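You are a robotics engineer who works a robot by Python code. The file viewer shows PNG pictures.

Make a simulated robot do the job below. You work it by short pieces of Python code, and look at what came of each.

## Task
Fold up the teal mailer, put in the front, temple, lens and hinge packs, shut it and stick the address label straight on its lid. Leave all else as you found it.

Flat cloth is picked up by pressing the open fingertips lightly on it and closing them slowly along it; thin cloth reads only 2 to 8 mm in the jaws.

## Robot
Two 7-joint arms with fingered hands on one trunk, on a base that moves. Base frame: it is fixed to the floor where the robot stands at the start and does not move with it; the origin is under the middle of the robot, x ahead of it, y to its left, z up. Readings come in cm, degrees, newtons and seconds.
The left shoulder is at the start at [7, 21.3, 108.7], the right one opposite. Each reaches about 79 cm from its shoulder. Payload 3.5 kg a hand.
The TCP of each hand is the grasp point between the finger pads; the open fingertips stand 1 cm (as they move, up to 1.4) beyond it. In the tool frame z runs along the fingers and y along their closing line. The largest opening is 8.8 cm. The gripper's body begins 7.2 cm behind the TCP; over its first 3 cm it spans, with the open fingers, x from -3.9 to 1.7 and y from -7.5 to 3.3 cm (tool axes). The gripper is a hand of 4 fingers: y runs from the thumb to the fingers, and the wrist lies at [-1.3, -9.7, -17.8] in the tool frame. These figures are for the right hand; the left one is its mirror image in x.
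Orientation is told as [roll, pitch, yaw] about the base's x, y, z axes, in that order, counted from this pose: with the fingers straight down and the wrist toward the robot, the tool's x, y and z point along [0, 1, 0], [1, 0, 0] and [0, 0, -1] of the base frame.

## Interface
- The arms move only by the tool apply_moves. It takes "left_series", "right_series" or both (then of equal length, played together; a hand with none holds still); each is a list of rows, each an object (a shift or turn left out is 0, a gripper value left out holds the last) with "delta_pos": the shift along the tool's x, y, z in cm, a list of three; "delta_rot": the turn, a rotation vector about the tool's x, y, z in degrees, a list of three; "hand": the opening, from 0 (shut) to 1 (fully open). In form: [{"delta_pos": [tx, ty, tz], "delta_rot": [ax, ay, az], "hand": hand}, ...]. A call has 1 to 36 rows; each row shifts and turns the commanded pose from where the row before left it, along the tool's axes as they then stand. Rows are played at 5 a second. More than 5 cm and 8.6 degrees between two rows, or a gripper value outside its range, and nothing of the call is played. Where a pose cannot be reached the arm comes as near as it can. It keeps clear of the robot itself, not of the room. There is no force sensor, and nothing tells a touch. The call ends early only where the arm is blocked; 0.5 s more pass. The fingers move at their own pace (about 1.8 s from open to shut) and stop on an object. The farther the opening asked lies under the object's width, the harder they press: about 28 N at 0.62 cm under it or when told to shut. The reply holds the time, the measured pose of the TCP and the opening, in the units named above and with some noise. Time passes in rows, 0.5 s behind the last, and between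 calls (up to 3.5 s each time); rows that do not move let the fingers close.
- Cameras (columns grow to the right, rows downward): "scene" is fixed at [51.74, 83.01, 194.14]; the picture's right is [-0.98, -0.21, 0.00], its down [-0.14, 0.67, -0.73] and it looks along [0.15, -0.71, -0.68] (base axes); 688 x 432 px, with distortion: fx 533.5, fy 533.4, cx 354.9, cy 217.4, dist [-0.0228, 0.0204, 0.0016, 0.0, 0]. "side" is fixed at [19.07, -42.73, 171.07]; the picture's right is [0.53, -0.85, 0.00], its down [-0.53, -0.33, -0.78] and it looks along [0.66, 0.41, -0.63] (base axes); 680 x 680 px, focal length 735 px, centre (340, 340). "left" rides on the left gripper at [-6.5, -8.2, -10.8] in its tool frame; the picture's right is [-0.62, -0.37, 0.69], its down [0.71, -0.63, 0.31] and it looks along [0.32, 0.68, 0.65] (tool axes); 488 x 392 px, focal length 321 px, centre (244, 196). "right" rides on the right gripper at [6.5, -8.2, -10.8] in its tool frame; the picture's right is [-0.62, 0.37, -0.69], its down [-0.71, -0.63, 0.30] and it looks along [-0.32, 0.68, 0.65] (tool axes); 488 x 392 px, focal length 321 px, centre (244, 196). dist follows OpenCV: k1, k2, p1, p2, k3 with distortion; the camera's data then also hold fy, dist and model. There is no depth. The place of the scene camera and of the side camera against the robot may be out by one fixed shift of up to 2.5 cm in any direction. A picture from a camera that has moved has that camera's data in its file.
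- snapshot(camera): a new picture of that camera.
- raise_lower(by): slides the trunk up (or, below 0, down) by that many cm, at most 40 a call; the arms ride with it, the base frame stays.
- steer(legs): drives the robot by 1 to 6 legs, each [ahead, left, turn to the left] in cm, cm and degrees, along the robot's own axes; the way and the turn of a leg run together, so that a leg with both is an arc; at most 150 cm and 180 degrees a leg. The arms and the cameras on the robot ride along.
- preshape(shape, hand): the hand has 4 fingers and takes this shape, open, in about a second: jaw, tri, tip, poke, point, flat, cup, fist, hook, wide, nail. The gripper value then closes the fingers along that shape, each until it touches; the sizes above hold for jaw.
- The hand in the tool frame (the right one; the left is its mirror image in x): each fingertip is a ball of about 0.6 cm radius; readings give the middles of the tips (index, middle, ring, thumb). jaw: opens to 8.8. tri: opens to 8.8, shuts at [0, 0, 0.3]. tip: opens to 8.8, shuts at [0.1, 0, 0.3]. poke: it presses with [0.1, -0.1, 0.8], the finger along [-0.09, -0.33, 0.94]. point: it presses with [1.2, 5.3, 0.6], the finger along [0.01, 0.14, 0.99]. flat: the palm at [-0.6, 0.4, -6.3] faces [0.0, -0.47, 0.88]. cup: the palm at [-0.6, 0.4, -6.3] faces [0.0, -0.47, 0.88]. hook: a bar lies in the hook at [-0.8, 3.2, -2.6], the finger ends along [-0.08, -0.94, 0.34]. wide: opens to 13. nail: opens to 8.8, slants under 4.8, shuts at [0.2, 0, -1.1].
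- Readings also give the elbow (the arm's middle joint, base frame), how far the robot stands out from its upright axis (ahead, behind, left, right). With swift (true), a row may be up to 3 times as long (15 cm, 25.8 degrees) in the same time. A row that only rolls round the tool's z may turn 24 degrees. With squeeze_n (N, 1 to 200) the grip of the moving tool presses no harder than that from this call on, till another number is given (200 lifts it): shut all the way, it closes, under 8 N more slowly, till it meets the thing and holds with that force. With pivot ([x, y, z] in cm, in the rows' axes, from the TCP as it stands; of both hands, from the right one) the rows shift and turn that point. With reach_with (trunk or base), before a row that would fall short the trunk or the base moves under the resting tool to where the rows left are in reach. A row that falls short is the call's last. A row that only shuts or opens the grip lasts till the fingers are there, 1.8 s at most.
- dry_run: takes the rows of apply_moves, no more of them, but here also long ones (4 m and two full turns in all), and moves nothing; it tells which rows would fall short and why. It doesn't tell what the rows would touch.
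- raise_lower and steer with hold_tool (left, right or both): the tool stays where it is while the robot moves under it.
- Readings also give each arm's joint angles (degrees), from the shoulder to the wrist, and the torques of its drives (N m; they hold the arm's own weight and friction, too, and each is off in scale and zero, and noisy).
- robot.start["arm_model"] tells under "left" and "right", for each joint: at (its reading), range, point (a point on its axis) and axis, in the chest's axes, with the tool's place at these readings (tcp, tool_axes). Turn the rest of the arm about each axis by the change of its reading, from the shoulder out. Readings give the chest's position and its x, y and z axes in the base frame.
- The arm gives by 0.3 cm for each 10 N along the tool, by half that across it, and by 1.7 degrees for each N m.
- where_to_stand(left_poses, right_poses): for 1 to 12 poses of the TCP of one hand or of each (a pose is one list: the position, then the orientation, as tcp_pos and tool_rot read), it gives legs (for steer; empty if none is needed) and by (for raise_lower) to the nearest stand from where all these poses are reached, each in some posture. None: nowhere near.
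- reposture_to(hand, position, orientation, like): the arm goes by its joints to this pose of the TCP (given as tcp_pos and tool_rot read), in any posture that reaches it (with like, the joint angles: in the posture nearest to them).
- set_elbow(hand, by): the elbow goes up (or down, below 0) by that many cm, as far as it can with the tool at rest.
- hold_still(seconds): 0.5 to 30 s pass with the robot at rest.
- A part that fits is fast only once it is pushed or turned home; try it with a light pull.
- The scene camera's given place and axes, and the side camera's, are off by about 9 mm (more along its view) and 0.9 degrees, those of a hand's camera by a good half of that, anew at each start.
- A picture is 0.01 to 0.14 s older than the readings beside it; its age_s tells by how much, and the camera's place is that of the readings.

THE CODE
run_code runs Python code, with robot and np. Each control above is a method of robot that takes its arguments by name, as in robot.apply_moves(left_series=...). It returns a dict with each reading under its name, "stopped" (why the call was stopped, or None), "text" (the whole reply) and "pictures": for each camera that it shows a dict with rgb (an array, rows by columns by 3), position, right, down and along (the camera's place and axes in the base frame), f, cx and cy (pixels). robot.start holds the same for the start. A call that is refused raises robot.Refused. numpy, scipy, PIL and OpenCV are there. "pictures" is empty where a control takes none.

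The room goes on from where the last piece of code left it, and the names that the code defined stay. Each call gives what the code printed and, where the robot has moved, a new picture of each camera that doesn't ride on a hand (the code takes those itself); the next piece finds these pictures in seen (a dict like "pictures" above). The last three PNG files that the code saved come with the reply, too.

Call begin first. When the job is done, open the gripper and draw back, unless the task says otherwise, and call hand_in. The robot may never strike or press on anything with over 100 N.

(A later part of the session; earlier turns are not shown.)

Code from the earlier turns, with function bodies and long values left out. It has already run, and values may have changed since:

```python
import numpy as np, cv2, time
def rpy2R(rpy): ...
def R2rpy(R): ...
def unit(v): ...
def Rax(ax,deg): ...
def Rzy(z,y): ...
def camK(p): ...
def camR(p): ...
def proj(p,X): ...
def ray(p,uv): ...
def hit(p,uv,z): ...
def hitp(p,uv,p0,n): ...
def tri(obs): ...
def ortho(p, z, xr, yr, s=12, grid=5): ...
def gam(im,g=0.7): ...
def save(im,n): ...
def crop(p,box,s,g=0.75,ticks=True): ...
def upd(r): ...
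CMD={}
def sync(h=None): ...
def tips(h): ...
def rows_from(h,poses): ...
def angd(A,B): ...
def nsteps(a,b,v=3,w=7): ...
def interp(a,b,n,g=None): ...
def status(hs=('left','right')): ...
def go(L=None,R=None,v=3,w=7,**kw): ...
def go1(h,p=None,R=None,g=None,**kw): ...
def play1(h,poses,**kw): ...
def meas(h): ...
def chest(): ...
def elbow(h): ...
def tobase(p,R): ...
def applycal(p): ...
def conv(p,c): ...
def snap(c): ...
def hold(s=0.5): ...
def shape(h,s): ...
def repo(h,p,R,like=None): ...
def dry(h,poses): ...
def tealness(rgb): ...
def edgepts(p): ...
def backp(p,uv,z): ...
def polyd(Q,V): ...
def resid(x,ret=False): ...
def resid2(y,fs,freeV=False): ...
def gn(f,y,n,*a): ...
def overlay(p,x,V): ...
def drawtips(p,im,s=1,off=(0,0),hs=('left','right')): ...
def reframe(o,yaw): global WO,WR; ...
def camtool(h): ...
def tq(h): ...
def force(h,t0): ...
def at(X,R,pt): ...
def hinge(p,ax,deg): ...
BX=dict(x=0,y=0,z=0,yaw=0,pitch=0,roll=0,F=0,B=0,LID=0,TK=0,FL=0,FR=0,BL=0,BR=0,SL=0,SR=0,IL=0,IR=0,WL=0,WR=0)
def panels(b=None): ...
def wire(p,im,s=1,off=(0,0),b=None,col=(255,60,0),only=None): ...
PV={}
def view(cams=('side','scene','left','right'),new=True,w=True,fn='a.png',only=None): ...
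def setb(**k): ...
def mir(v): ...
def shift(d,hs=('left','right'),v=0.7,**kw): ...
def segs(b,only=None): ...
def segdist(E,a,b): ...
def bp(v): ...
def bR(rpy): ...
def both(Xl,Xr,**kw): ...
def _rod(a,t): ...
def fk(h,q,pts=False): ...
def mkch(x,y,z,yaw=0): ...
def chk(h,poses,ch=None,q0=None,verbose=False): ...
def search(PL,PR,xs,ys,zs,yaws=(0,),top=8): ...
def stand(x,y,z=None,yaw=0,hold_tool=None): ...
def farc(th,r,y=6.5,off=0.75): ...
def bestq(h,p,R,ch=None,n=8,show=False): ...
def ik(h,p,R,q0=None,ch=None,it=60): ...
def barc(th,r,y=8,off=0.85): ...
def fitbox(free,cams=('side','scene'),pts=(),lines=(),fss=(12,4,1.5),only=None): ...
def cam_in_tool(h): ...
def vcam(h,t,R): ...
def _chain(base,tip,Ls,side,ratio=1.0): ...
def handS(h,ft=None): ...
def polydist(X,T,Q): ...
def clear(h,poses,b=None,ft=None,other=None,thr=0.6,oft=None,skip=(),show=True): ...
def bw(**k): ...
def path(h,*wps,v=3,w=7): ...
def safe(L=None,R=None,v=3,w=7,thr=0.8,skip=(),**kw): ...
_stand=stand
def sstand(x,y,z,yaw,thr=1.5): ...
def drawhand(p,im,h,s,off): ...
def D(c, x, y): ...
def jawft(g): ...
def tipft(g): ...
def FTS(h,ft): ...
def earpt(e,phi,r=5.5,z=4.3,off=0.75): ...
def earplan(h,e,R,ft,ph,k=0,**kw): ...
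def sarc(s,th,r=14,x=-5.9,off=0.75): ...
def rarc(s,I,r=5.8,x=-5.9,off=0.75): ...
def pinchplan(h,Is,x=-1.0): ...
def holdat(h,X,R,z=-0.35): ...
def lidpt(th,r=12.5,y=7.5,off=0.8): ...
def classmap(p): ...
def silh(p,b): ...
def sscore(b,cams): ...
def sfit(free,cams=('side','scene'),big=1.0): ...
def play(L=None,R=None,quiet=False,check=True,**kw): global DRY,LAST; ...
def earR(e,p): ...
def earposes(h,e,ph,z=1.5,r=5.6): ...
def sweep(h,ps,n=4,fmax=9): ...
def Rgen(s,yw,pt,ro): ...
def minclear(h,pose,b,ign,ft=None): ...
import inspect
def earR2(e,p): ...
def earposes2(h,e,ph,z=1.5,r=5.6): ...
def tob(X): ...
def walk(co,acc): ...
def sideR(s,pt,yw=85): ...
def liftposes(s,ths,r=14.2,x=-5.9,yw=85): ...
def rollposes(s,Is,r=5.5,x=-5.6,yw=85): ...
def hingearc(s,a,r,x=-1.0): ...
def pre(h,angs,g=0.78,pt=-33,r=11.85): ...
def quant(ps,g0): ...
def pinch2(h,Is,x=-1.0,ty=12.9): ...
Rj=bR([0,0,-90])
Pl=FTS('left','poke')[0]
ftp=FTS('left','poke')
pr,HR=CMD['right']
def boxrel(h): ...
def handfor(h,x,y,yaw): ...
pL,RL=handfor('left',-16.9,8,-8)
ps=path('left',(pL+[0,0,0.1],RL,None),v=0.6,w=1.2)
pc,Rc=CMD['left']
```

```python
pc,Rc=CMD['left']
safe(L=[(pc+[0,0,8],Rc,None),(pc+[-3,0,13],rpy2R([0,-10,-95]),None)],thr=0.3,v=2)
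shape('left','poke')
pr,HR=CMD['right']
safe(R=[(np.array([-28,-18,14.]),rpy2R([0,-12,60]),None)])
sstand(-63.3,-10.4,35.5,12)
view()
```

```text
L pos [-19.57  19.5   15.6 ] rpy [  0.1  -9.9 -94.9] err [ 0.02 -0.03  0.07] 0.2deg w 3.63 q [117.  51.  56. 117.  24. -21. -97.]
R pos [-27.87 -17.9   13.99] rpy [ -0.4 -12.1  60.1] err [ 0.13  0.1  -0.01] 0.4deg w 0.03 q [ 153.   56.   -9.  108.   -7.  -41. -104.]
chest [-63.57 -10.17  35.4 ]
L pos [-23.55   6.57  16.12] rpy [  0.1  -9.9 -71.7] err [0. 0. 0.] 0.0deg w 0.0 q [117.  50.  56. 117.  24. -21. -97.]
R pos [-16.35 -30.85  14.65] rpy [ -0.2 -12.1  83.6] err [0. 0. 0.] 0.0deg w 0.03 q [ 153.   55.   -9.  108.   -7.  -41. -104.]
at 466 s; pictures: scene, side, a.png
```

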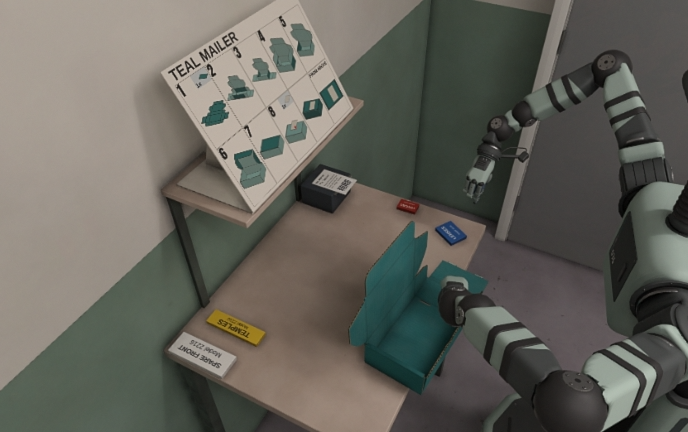

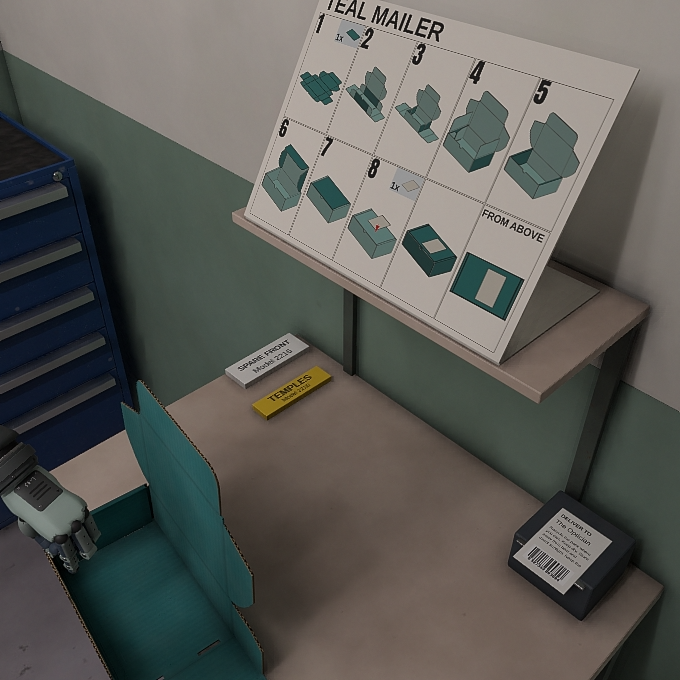

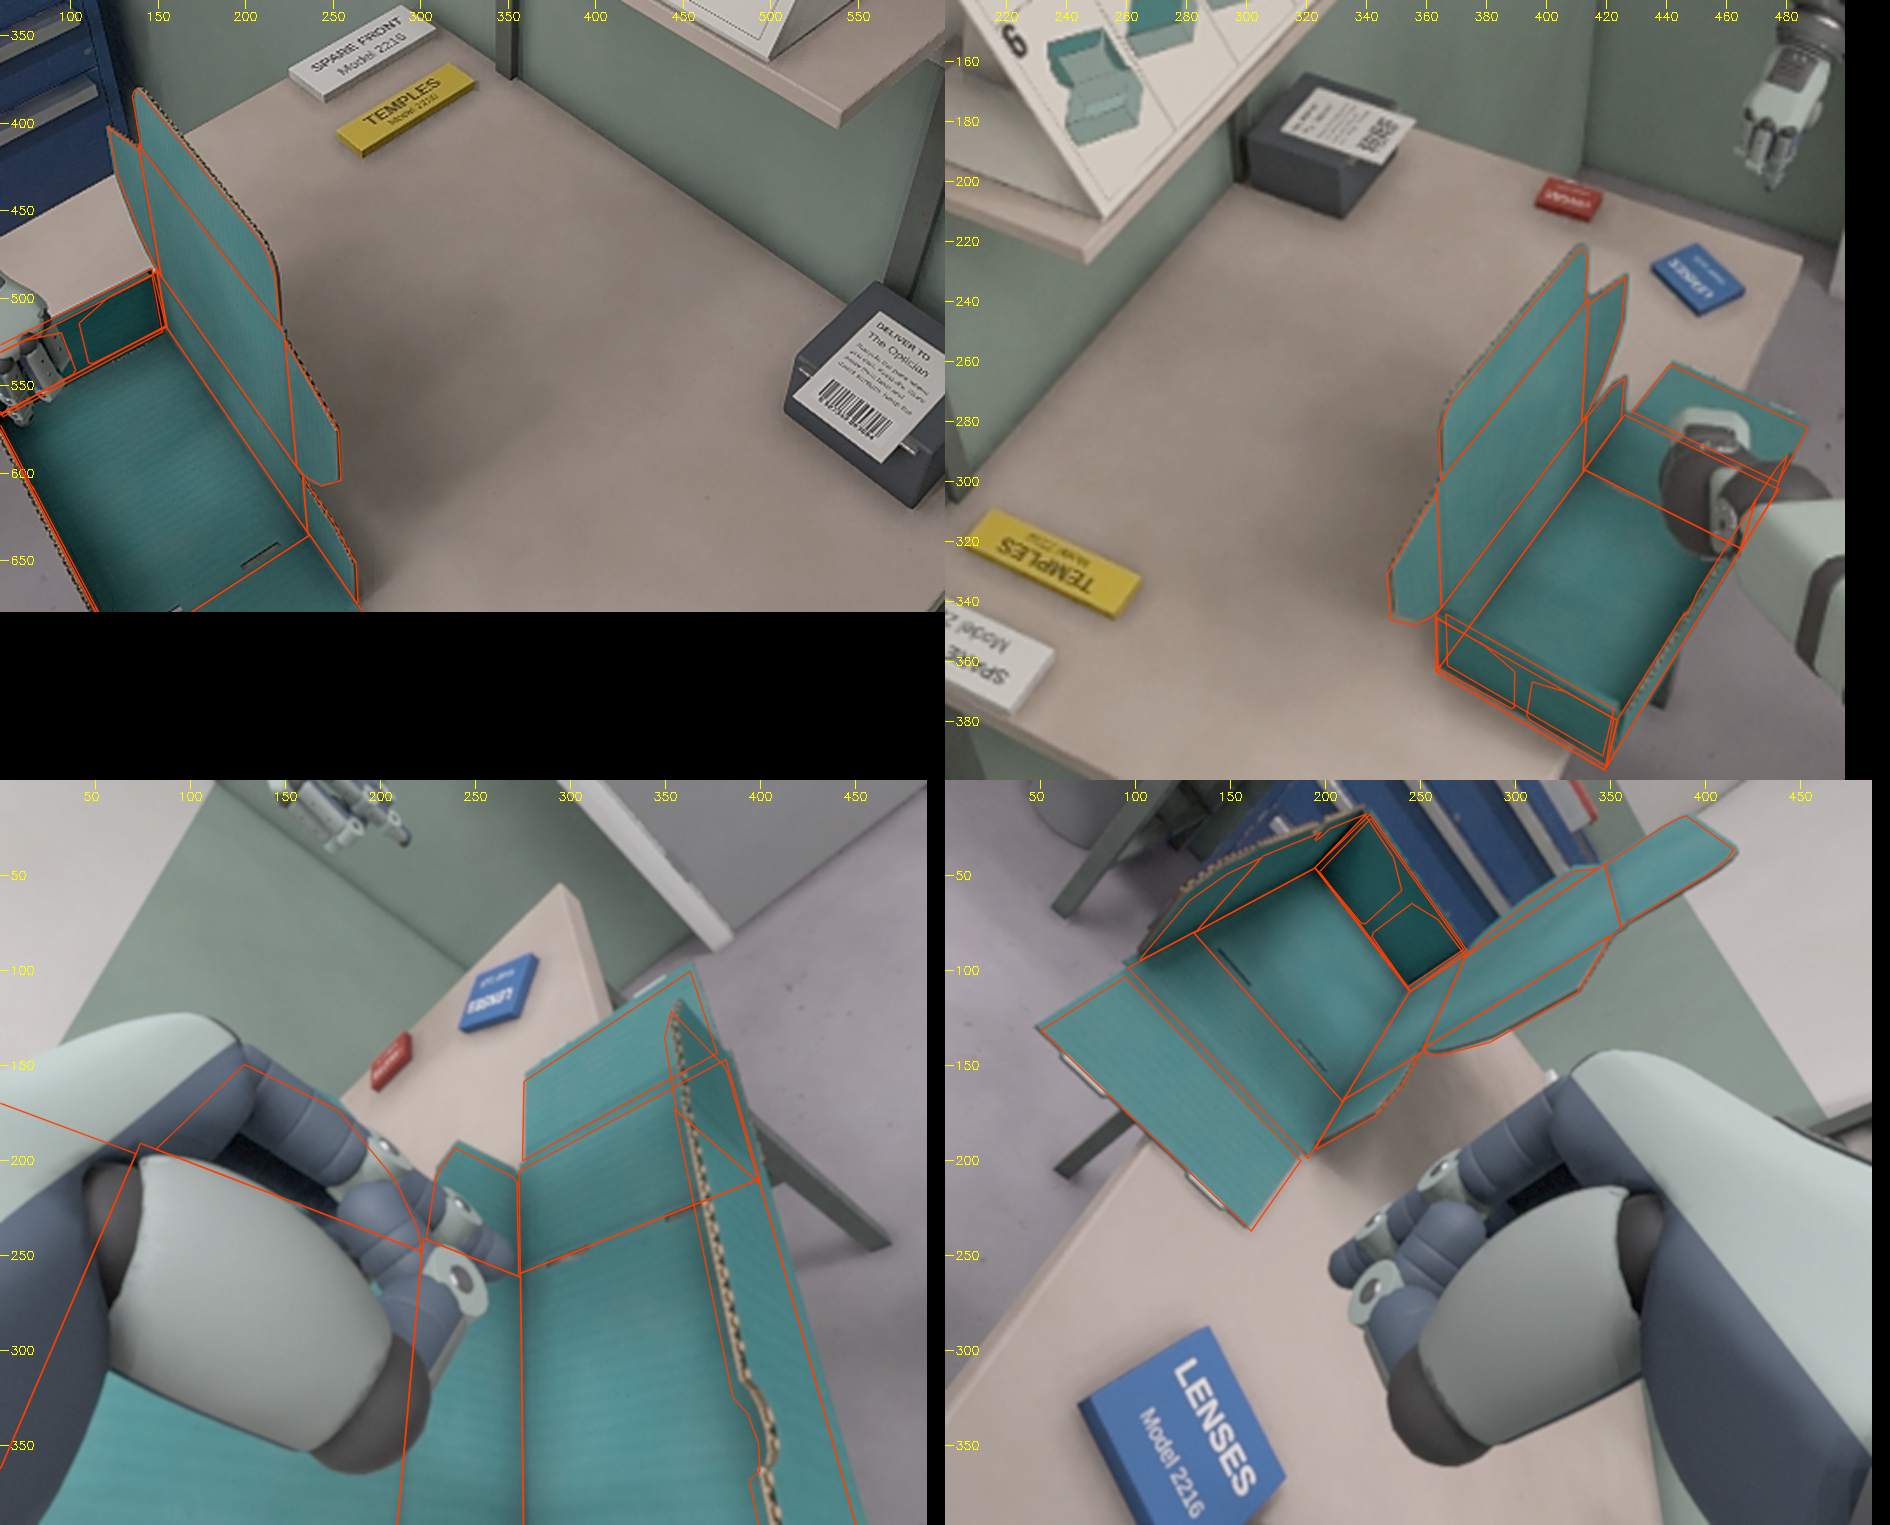

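```python
PVlens={k:v for k,v in PV.items()}
setb(F=85.5)
fitbox(['F'],cams=('left','right','scene'))
for yw in(55,62,70,76):
    Rh=bR([0,-13,-yw]); ps=(at(bp([1,0,0.65]),Rh,Pl),Rh)
    print(yw,round(chk('left',[ps])),minclear('left',ps,BX,lambda k:k[0] in('base','table') or k[0].startswith('hand'),ft=ftp))
ftpt=FTS('right','point')
for e in('BR','FR'):
  print(e,chk('right',earposes2('right',e,range(-12,140,10))))
  for p in (-12,0,45,90,110,125,138):
    b=dict(BX); b[e]=max(p,0)
    if e=='FR': b['BR']=94
    ps=earposes2('right',e,[p])
    res=clear('right',ps,b,ft=ftpt,thr=1.2,show=False)
    print(p,ps[0][0].round(1),R2rpy(ps[0][1]).round(0),{k:round(float(v[0]),1) for k,v in res.items()})
```

```text
{'F': 84.54} rms 0.5
55 54 (2.0, ('IL', 'flange'))
62 59 (1.6, ('F', 'cam'))
70 55 (1.1, ('F', 'cam'))
76 52 (0.9, ('F', 'cam'))
BR 30.247834194030915
-12 [ -8.8 -14.7   0.2] [ 12. -12.  81.] {('BR', 'indextip'): 1.1, ('table', 'indextip'): 0.9}
0 [-10.  -14.9   0.2] [ 12. -12.  81.] {('BR', 'index'): 0.2, ('BR', 'indextip'): -0.0, ('BR', 'thumbtip'): 1.0, ('SR', 'indextip'): 0.8, ('table', 'indextip'): 0.9}
45 [-14.7 -13.3   0.4] [  2. -12.  74.] {('BR', 'index'): 0.1, ('BR', 'indextip'): 0.1, ('SR', 'indextip'): 0.7, ('table', 'indextip'): 0.9}
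90 [-17.5  -9.2   0.4] [  0. -12.  62.] {('base', 'indextip'): 0.8, ('BR', 'index'): 0.2, ('BR', 'indextip'): 0.2, ('SR', 'indextip'): 0.7, ('table', 'indextip'): 0.9}
110 [-17.2  -7.3   0.4] [  0. -12.  62.] {('base', 'indextip'): 0.7, ('BR', 'index'): 0.2, ('BR', 'indextip'): 0.2, ('table', 'indextip'): 0.9}
125 [-16.5  -5.9   0.4] [  0. -12.  62.] {('base', 'indextip'): 0.7, ('BR', 'index'): 0.3, ('BR', 'indextip'): 0.2, ('table', 'indextip'): 0.9}
138 [-15.7  -5.    0.4] [  0. -12.  62.] {('base', 'indextip'): 0.7, ('BR', 'index'): 0.2, ('BR', 'indextip'): 0.2, ('table', 'indextip'): 0.9}
FR 7.5123968071907825
-12 [-28.6 -12.6   0.3] [-12. -15.  68.] {('FR', 'index'): 1.1, ('FR', 'indextip'): 1.1}
0 [-27.5 -13.    0.3] [-12. -15.  68.] {('FR', 'index'): 0.0, ('FR', 'indextip'): -0.1, ('SR', 'indextip'): 0.8}
45 [-22.4 -12.5   0.5] [-12. -14.  77.] {('FR', 'index'): 0.1, ('FR', 'indextip'): 0.1, ('SR', 'indextip'): 0.7}
90 [-19.   -9.    0.6] [-12. -12.  86.] {('base', 'indextip'): 0.8, ('FR', 'index'): 0.2, ('FR', 'indextip'): 0.2, ('SR', 'indextip'): 0.7, ('table', 'indextip'): 0.9}
110 [-18.9  -7.    0.6] [-12. -12.  86.] {('base', 'indextip'): 0.7, ('FR', 'index'): 0.2, ('FR', 'indextip'): 0.2, ('SR', 'indextip'): 1.2, ('table', 'indextip'): 0.9}
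125 [-19.3  -5.6   0.6] [-12. -12.  86.] {('base', 'indextip'): 0.7, ('FR', 'index'): 0.2, ('FR', 'indextip'): 0.2, ('table', 'indextip'): 0.9}
138 [-19.8  -4.4   0.6] [-12. -12.  86.] {('base', 'indextip'): 0.7, ('FR', 'index'): 0.2, ('FR', 'indextip'): 0.2, ('BR', 'ring'): 0.8, ('table', 'indextip'): 1.1}
at 466 s; pictures: none, as the robot has not moved
```

```python
HL=bR([0,-13,-63])
safe(L=[(at(bp([0.5,0,11]),HL,Pl),HL,None),(at(bp([1,0,2]),HL,Pl),HL,None)],thr=0.8,v=2)
holdat('left',[1,0],HL,z=-0.3)
shape('right','point')
pa,Ra=earposes2('right','BR',[-12])[0]
wps=[(pa+[1.5,-5,9],Ra,None),(pa+[1.5,-4,1],Ra,None),(pa,Ra,None)]
print(chk('right',path('right',*wps)))
safe(R=wps,thr=0.6)
view()
```

```text
L pos [-15.65   8.44   2.13] rpy [  0.  -13.  -69.7] err [-0.2   0.07  0.08] 0.3deg w 0.0 q [  92.   38.   54.   88.    8.  -26. -109.]
hold [-0.34  0.16 15.26] [-15.32   8.26   0.48]
27.56695326511371
R pos [ -8.64 -14.79   0.03] rpy [ 12.1 -11.6  81. ] err [ 0.19 -0.07 -0.13] 0.2deg w 0.03 q [ 94.  32.  31.  70. -19. -40. -81.]
at 475 s; pictures: scene, side, a.png
```

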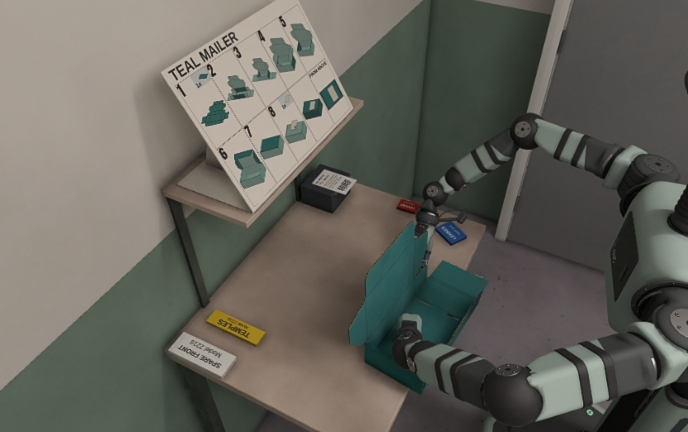

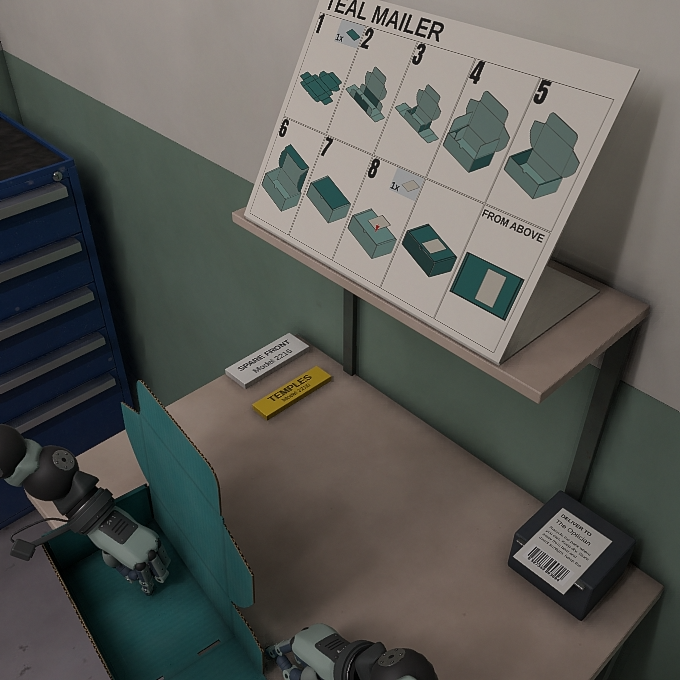

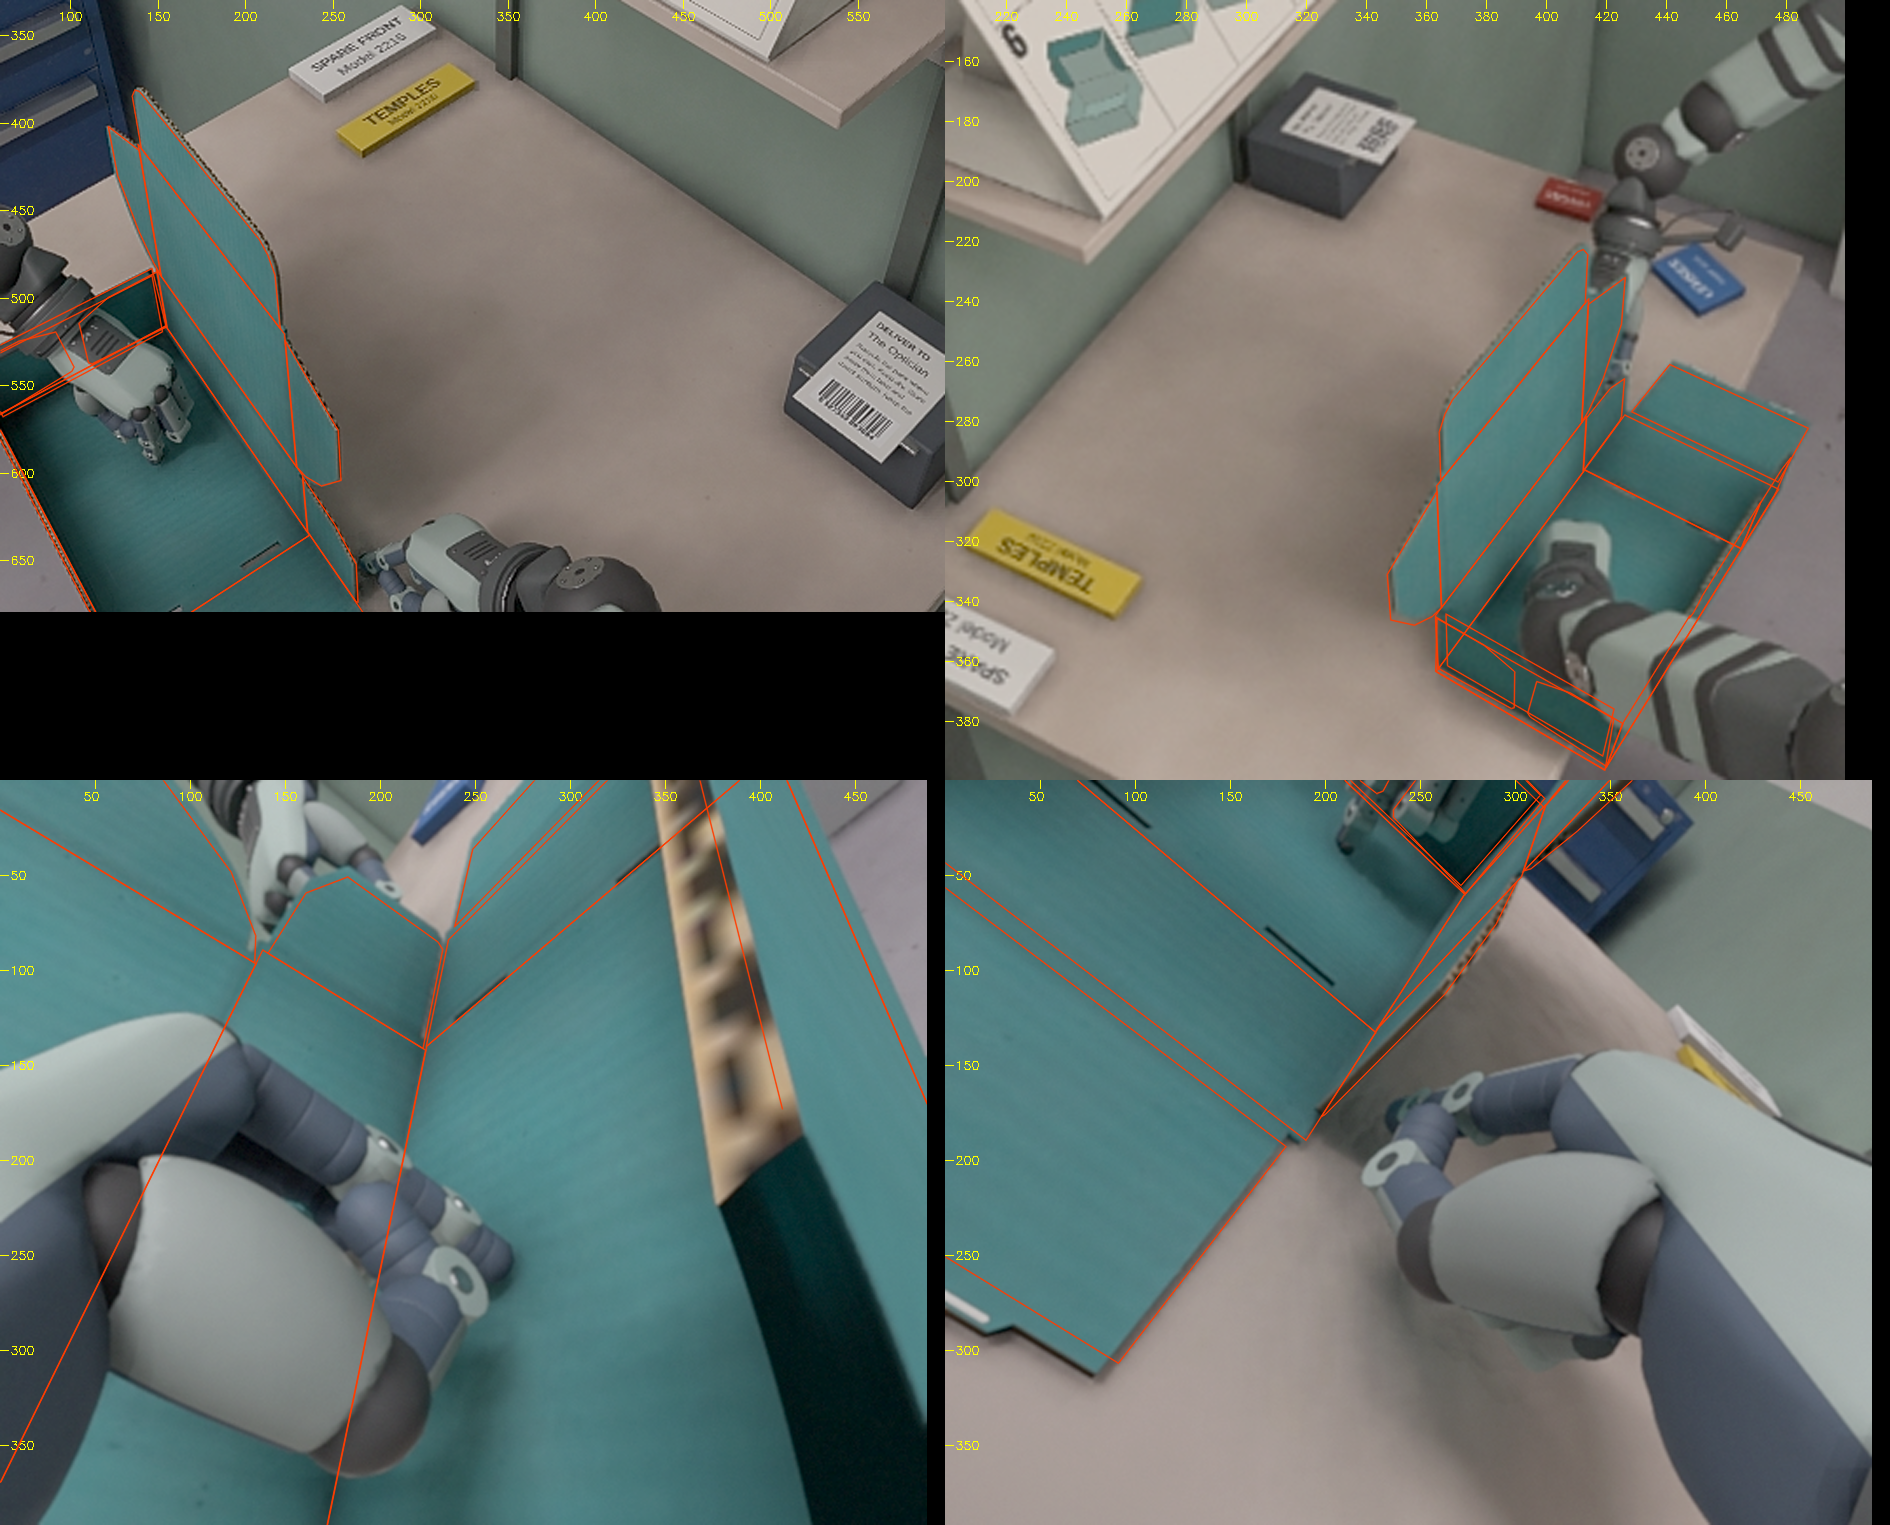

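```python
holdat('left',[1,0],HL,z=-0.55)
ok=sweep('right',earposes2('right','BR',range(-6,72,5)))
setb(BR=68)
view()
```

```text
hold [-4.13 -1.24  7.27] [-15.32   8.05   0.66]
4 err [ 0.3  -0.01 -0.02] 0.2 F [ 0.27 -1.09  1.53] | 8 err [ 0.25  0.05 -0.19] 0.6 F [ 3.37 -0.98  0.56] | 12 err [ 0.27 -0.07  0.08] 0.4 F [ 2.36 -4.23  5.34] | 16 err [ 0.16 -0.08 -0.24] 0.2 F [ 3.34 -3.99  3.71] |
at 482 s; pictures: scene, side, a.png
```

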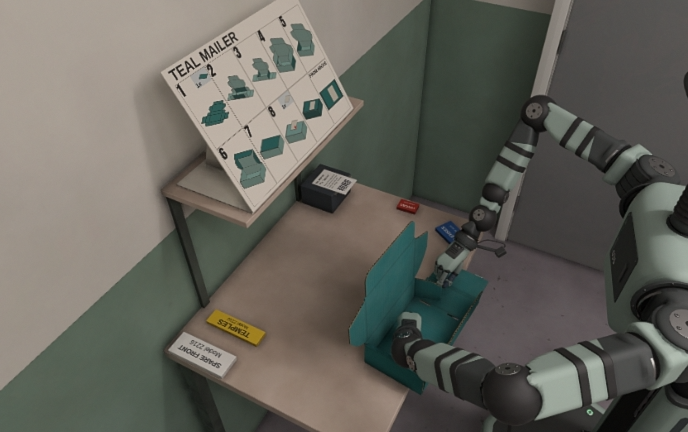

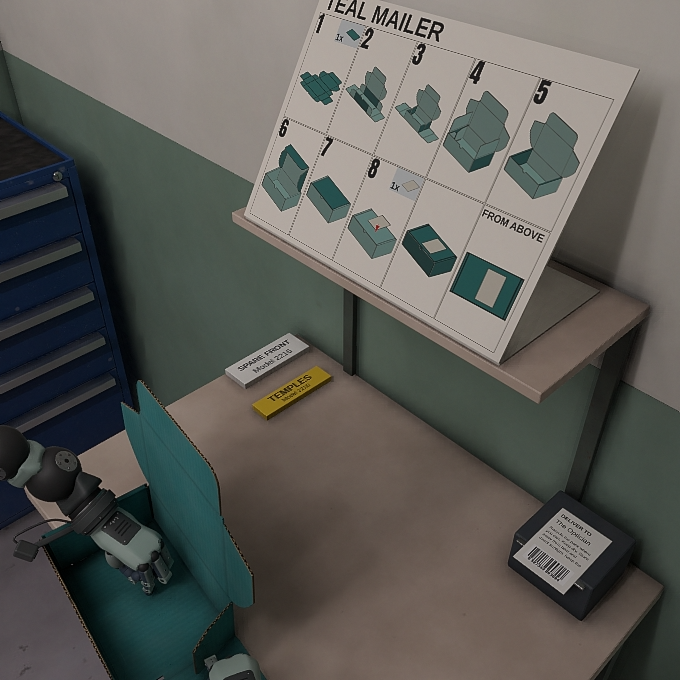

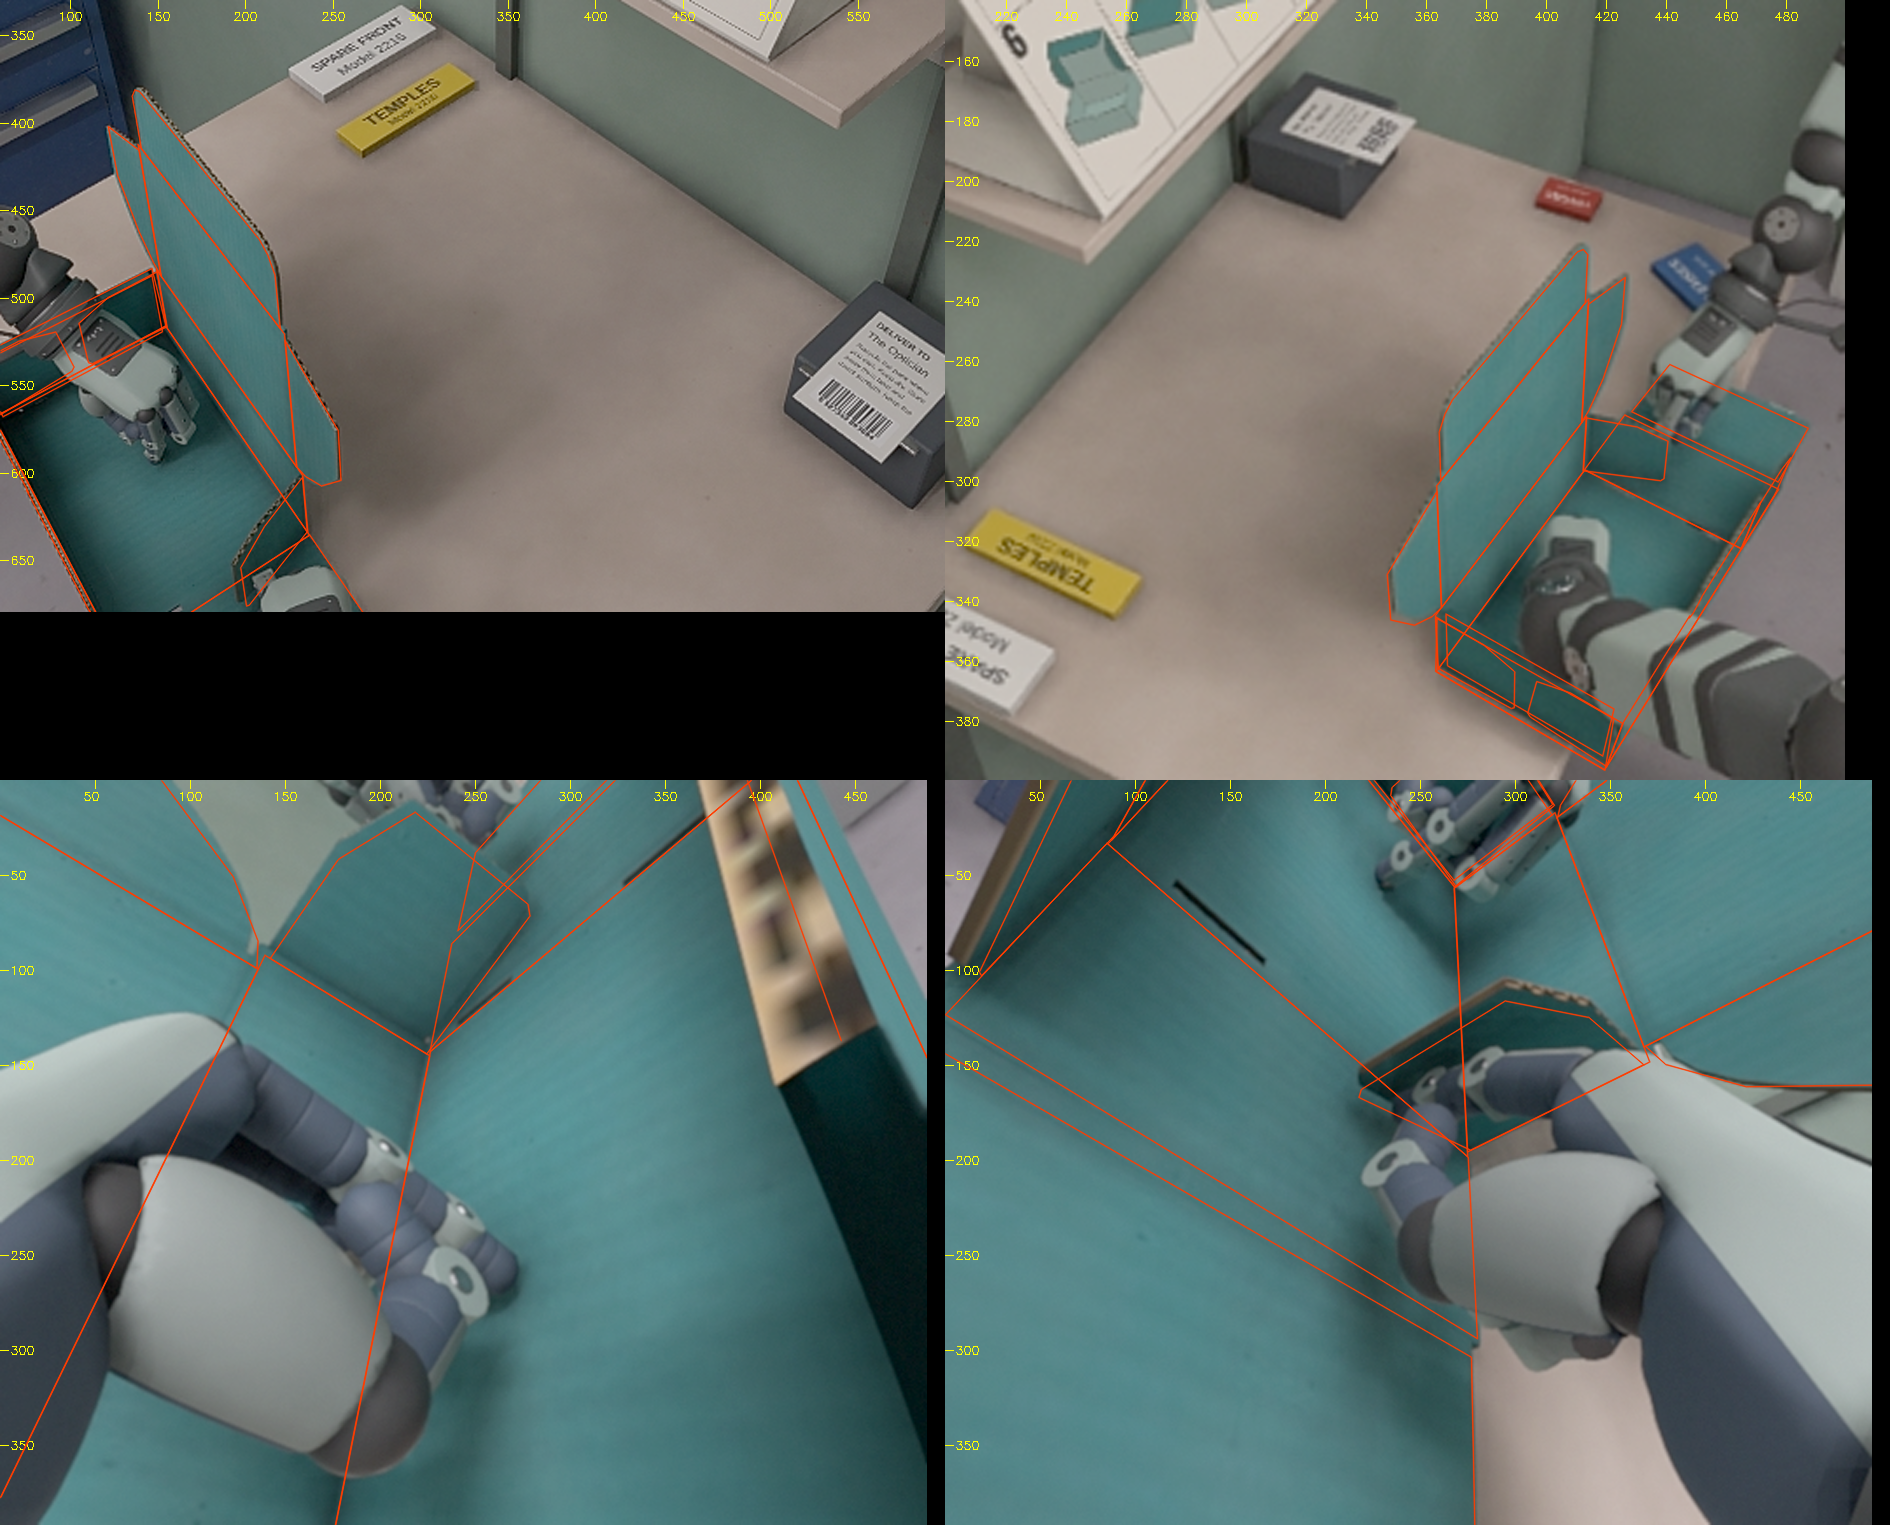

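```python
ok=sweep('right',earposes2('right','BR',list(range(74,130,5))+[131]))
setb(BR=136)
view(fn='b.png')
if ok:
    play1('right',earposes2('right','BR',range(125,60,-10)))
    setb(BR=94); view()
```

```text
4 err [ 0.16  0.12 -0.04] 0.2 F [ 1.19  2.53 -3.03] | 8 err [ 0.32  0.12 -0.11] 0.2 F [ 0.67  2.99 -5.09] | 12 err [ 0.18 -0.01  0.03] 0.1 F [-0.15  3.69 -6.02] | 16 err [ 0.21  0.02 -0.01] 0.2 F [-0.99  3.62 -2.63] | 
R pos [-15.91 -11.55   0.26] rpy [ -0.3 -12.3  68.3] err [ 0.41  0.16 -0.11] 0.5deg w 0.0 q [105.  37.  26. 110. -15.   8. -89.]
at 489 s; pictures: scene, side, b.png, a.png
```

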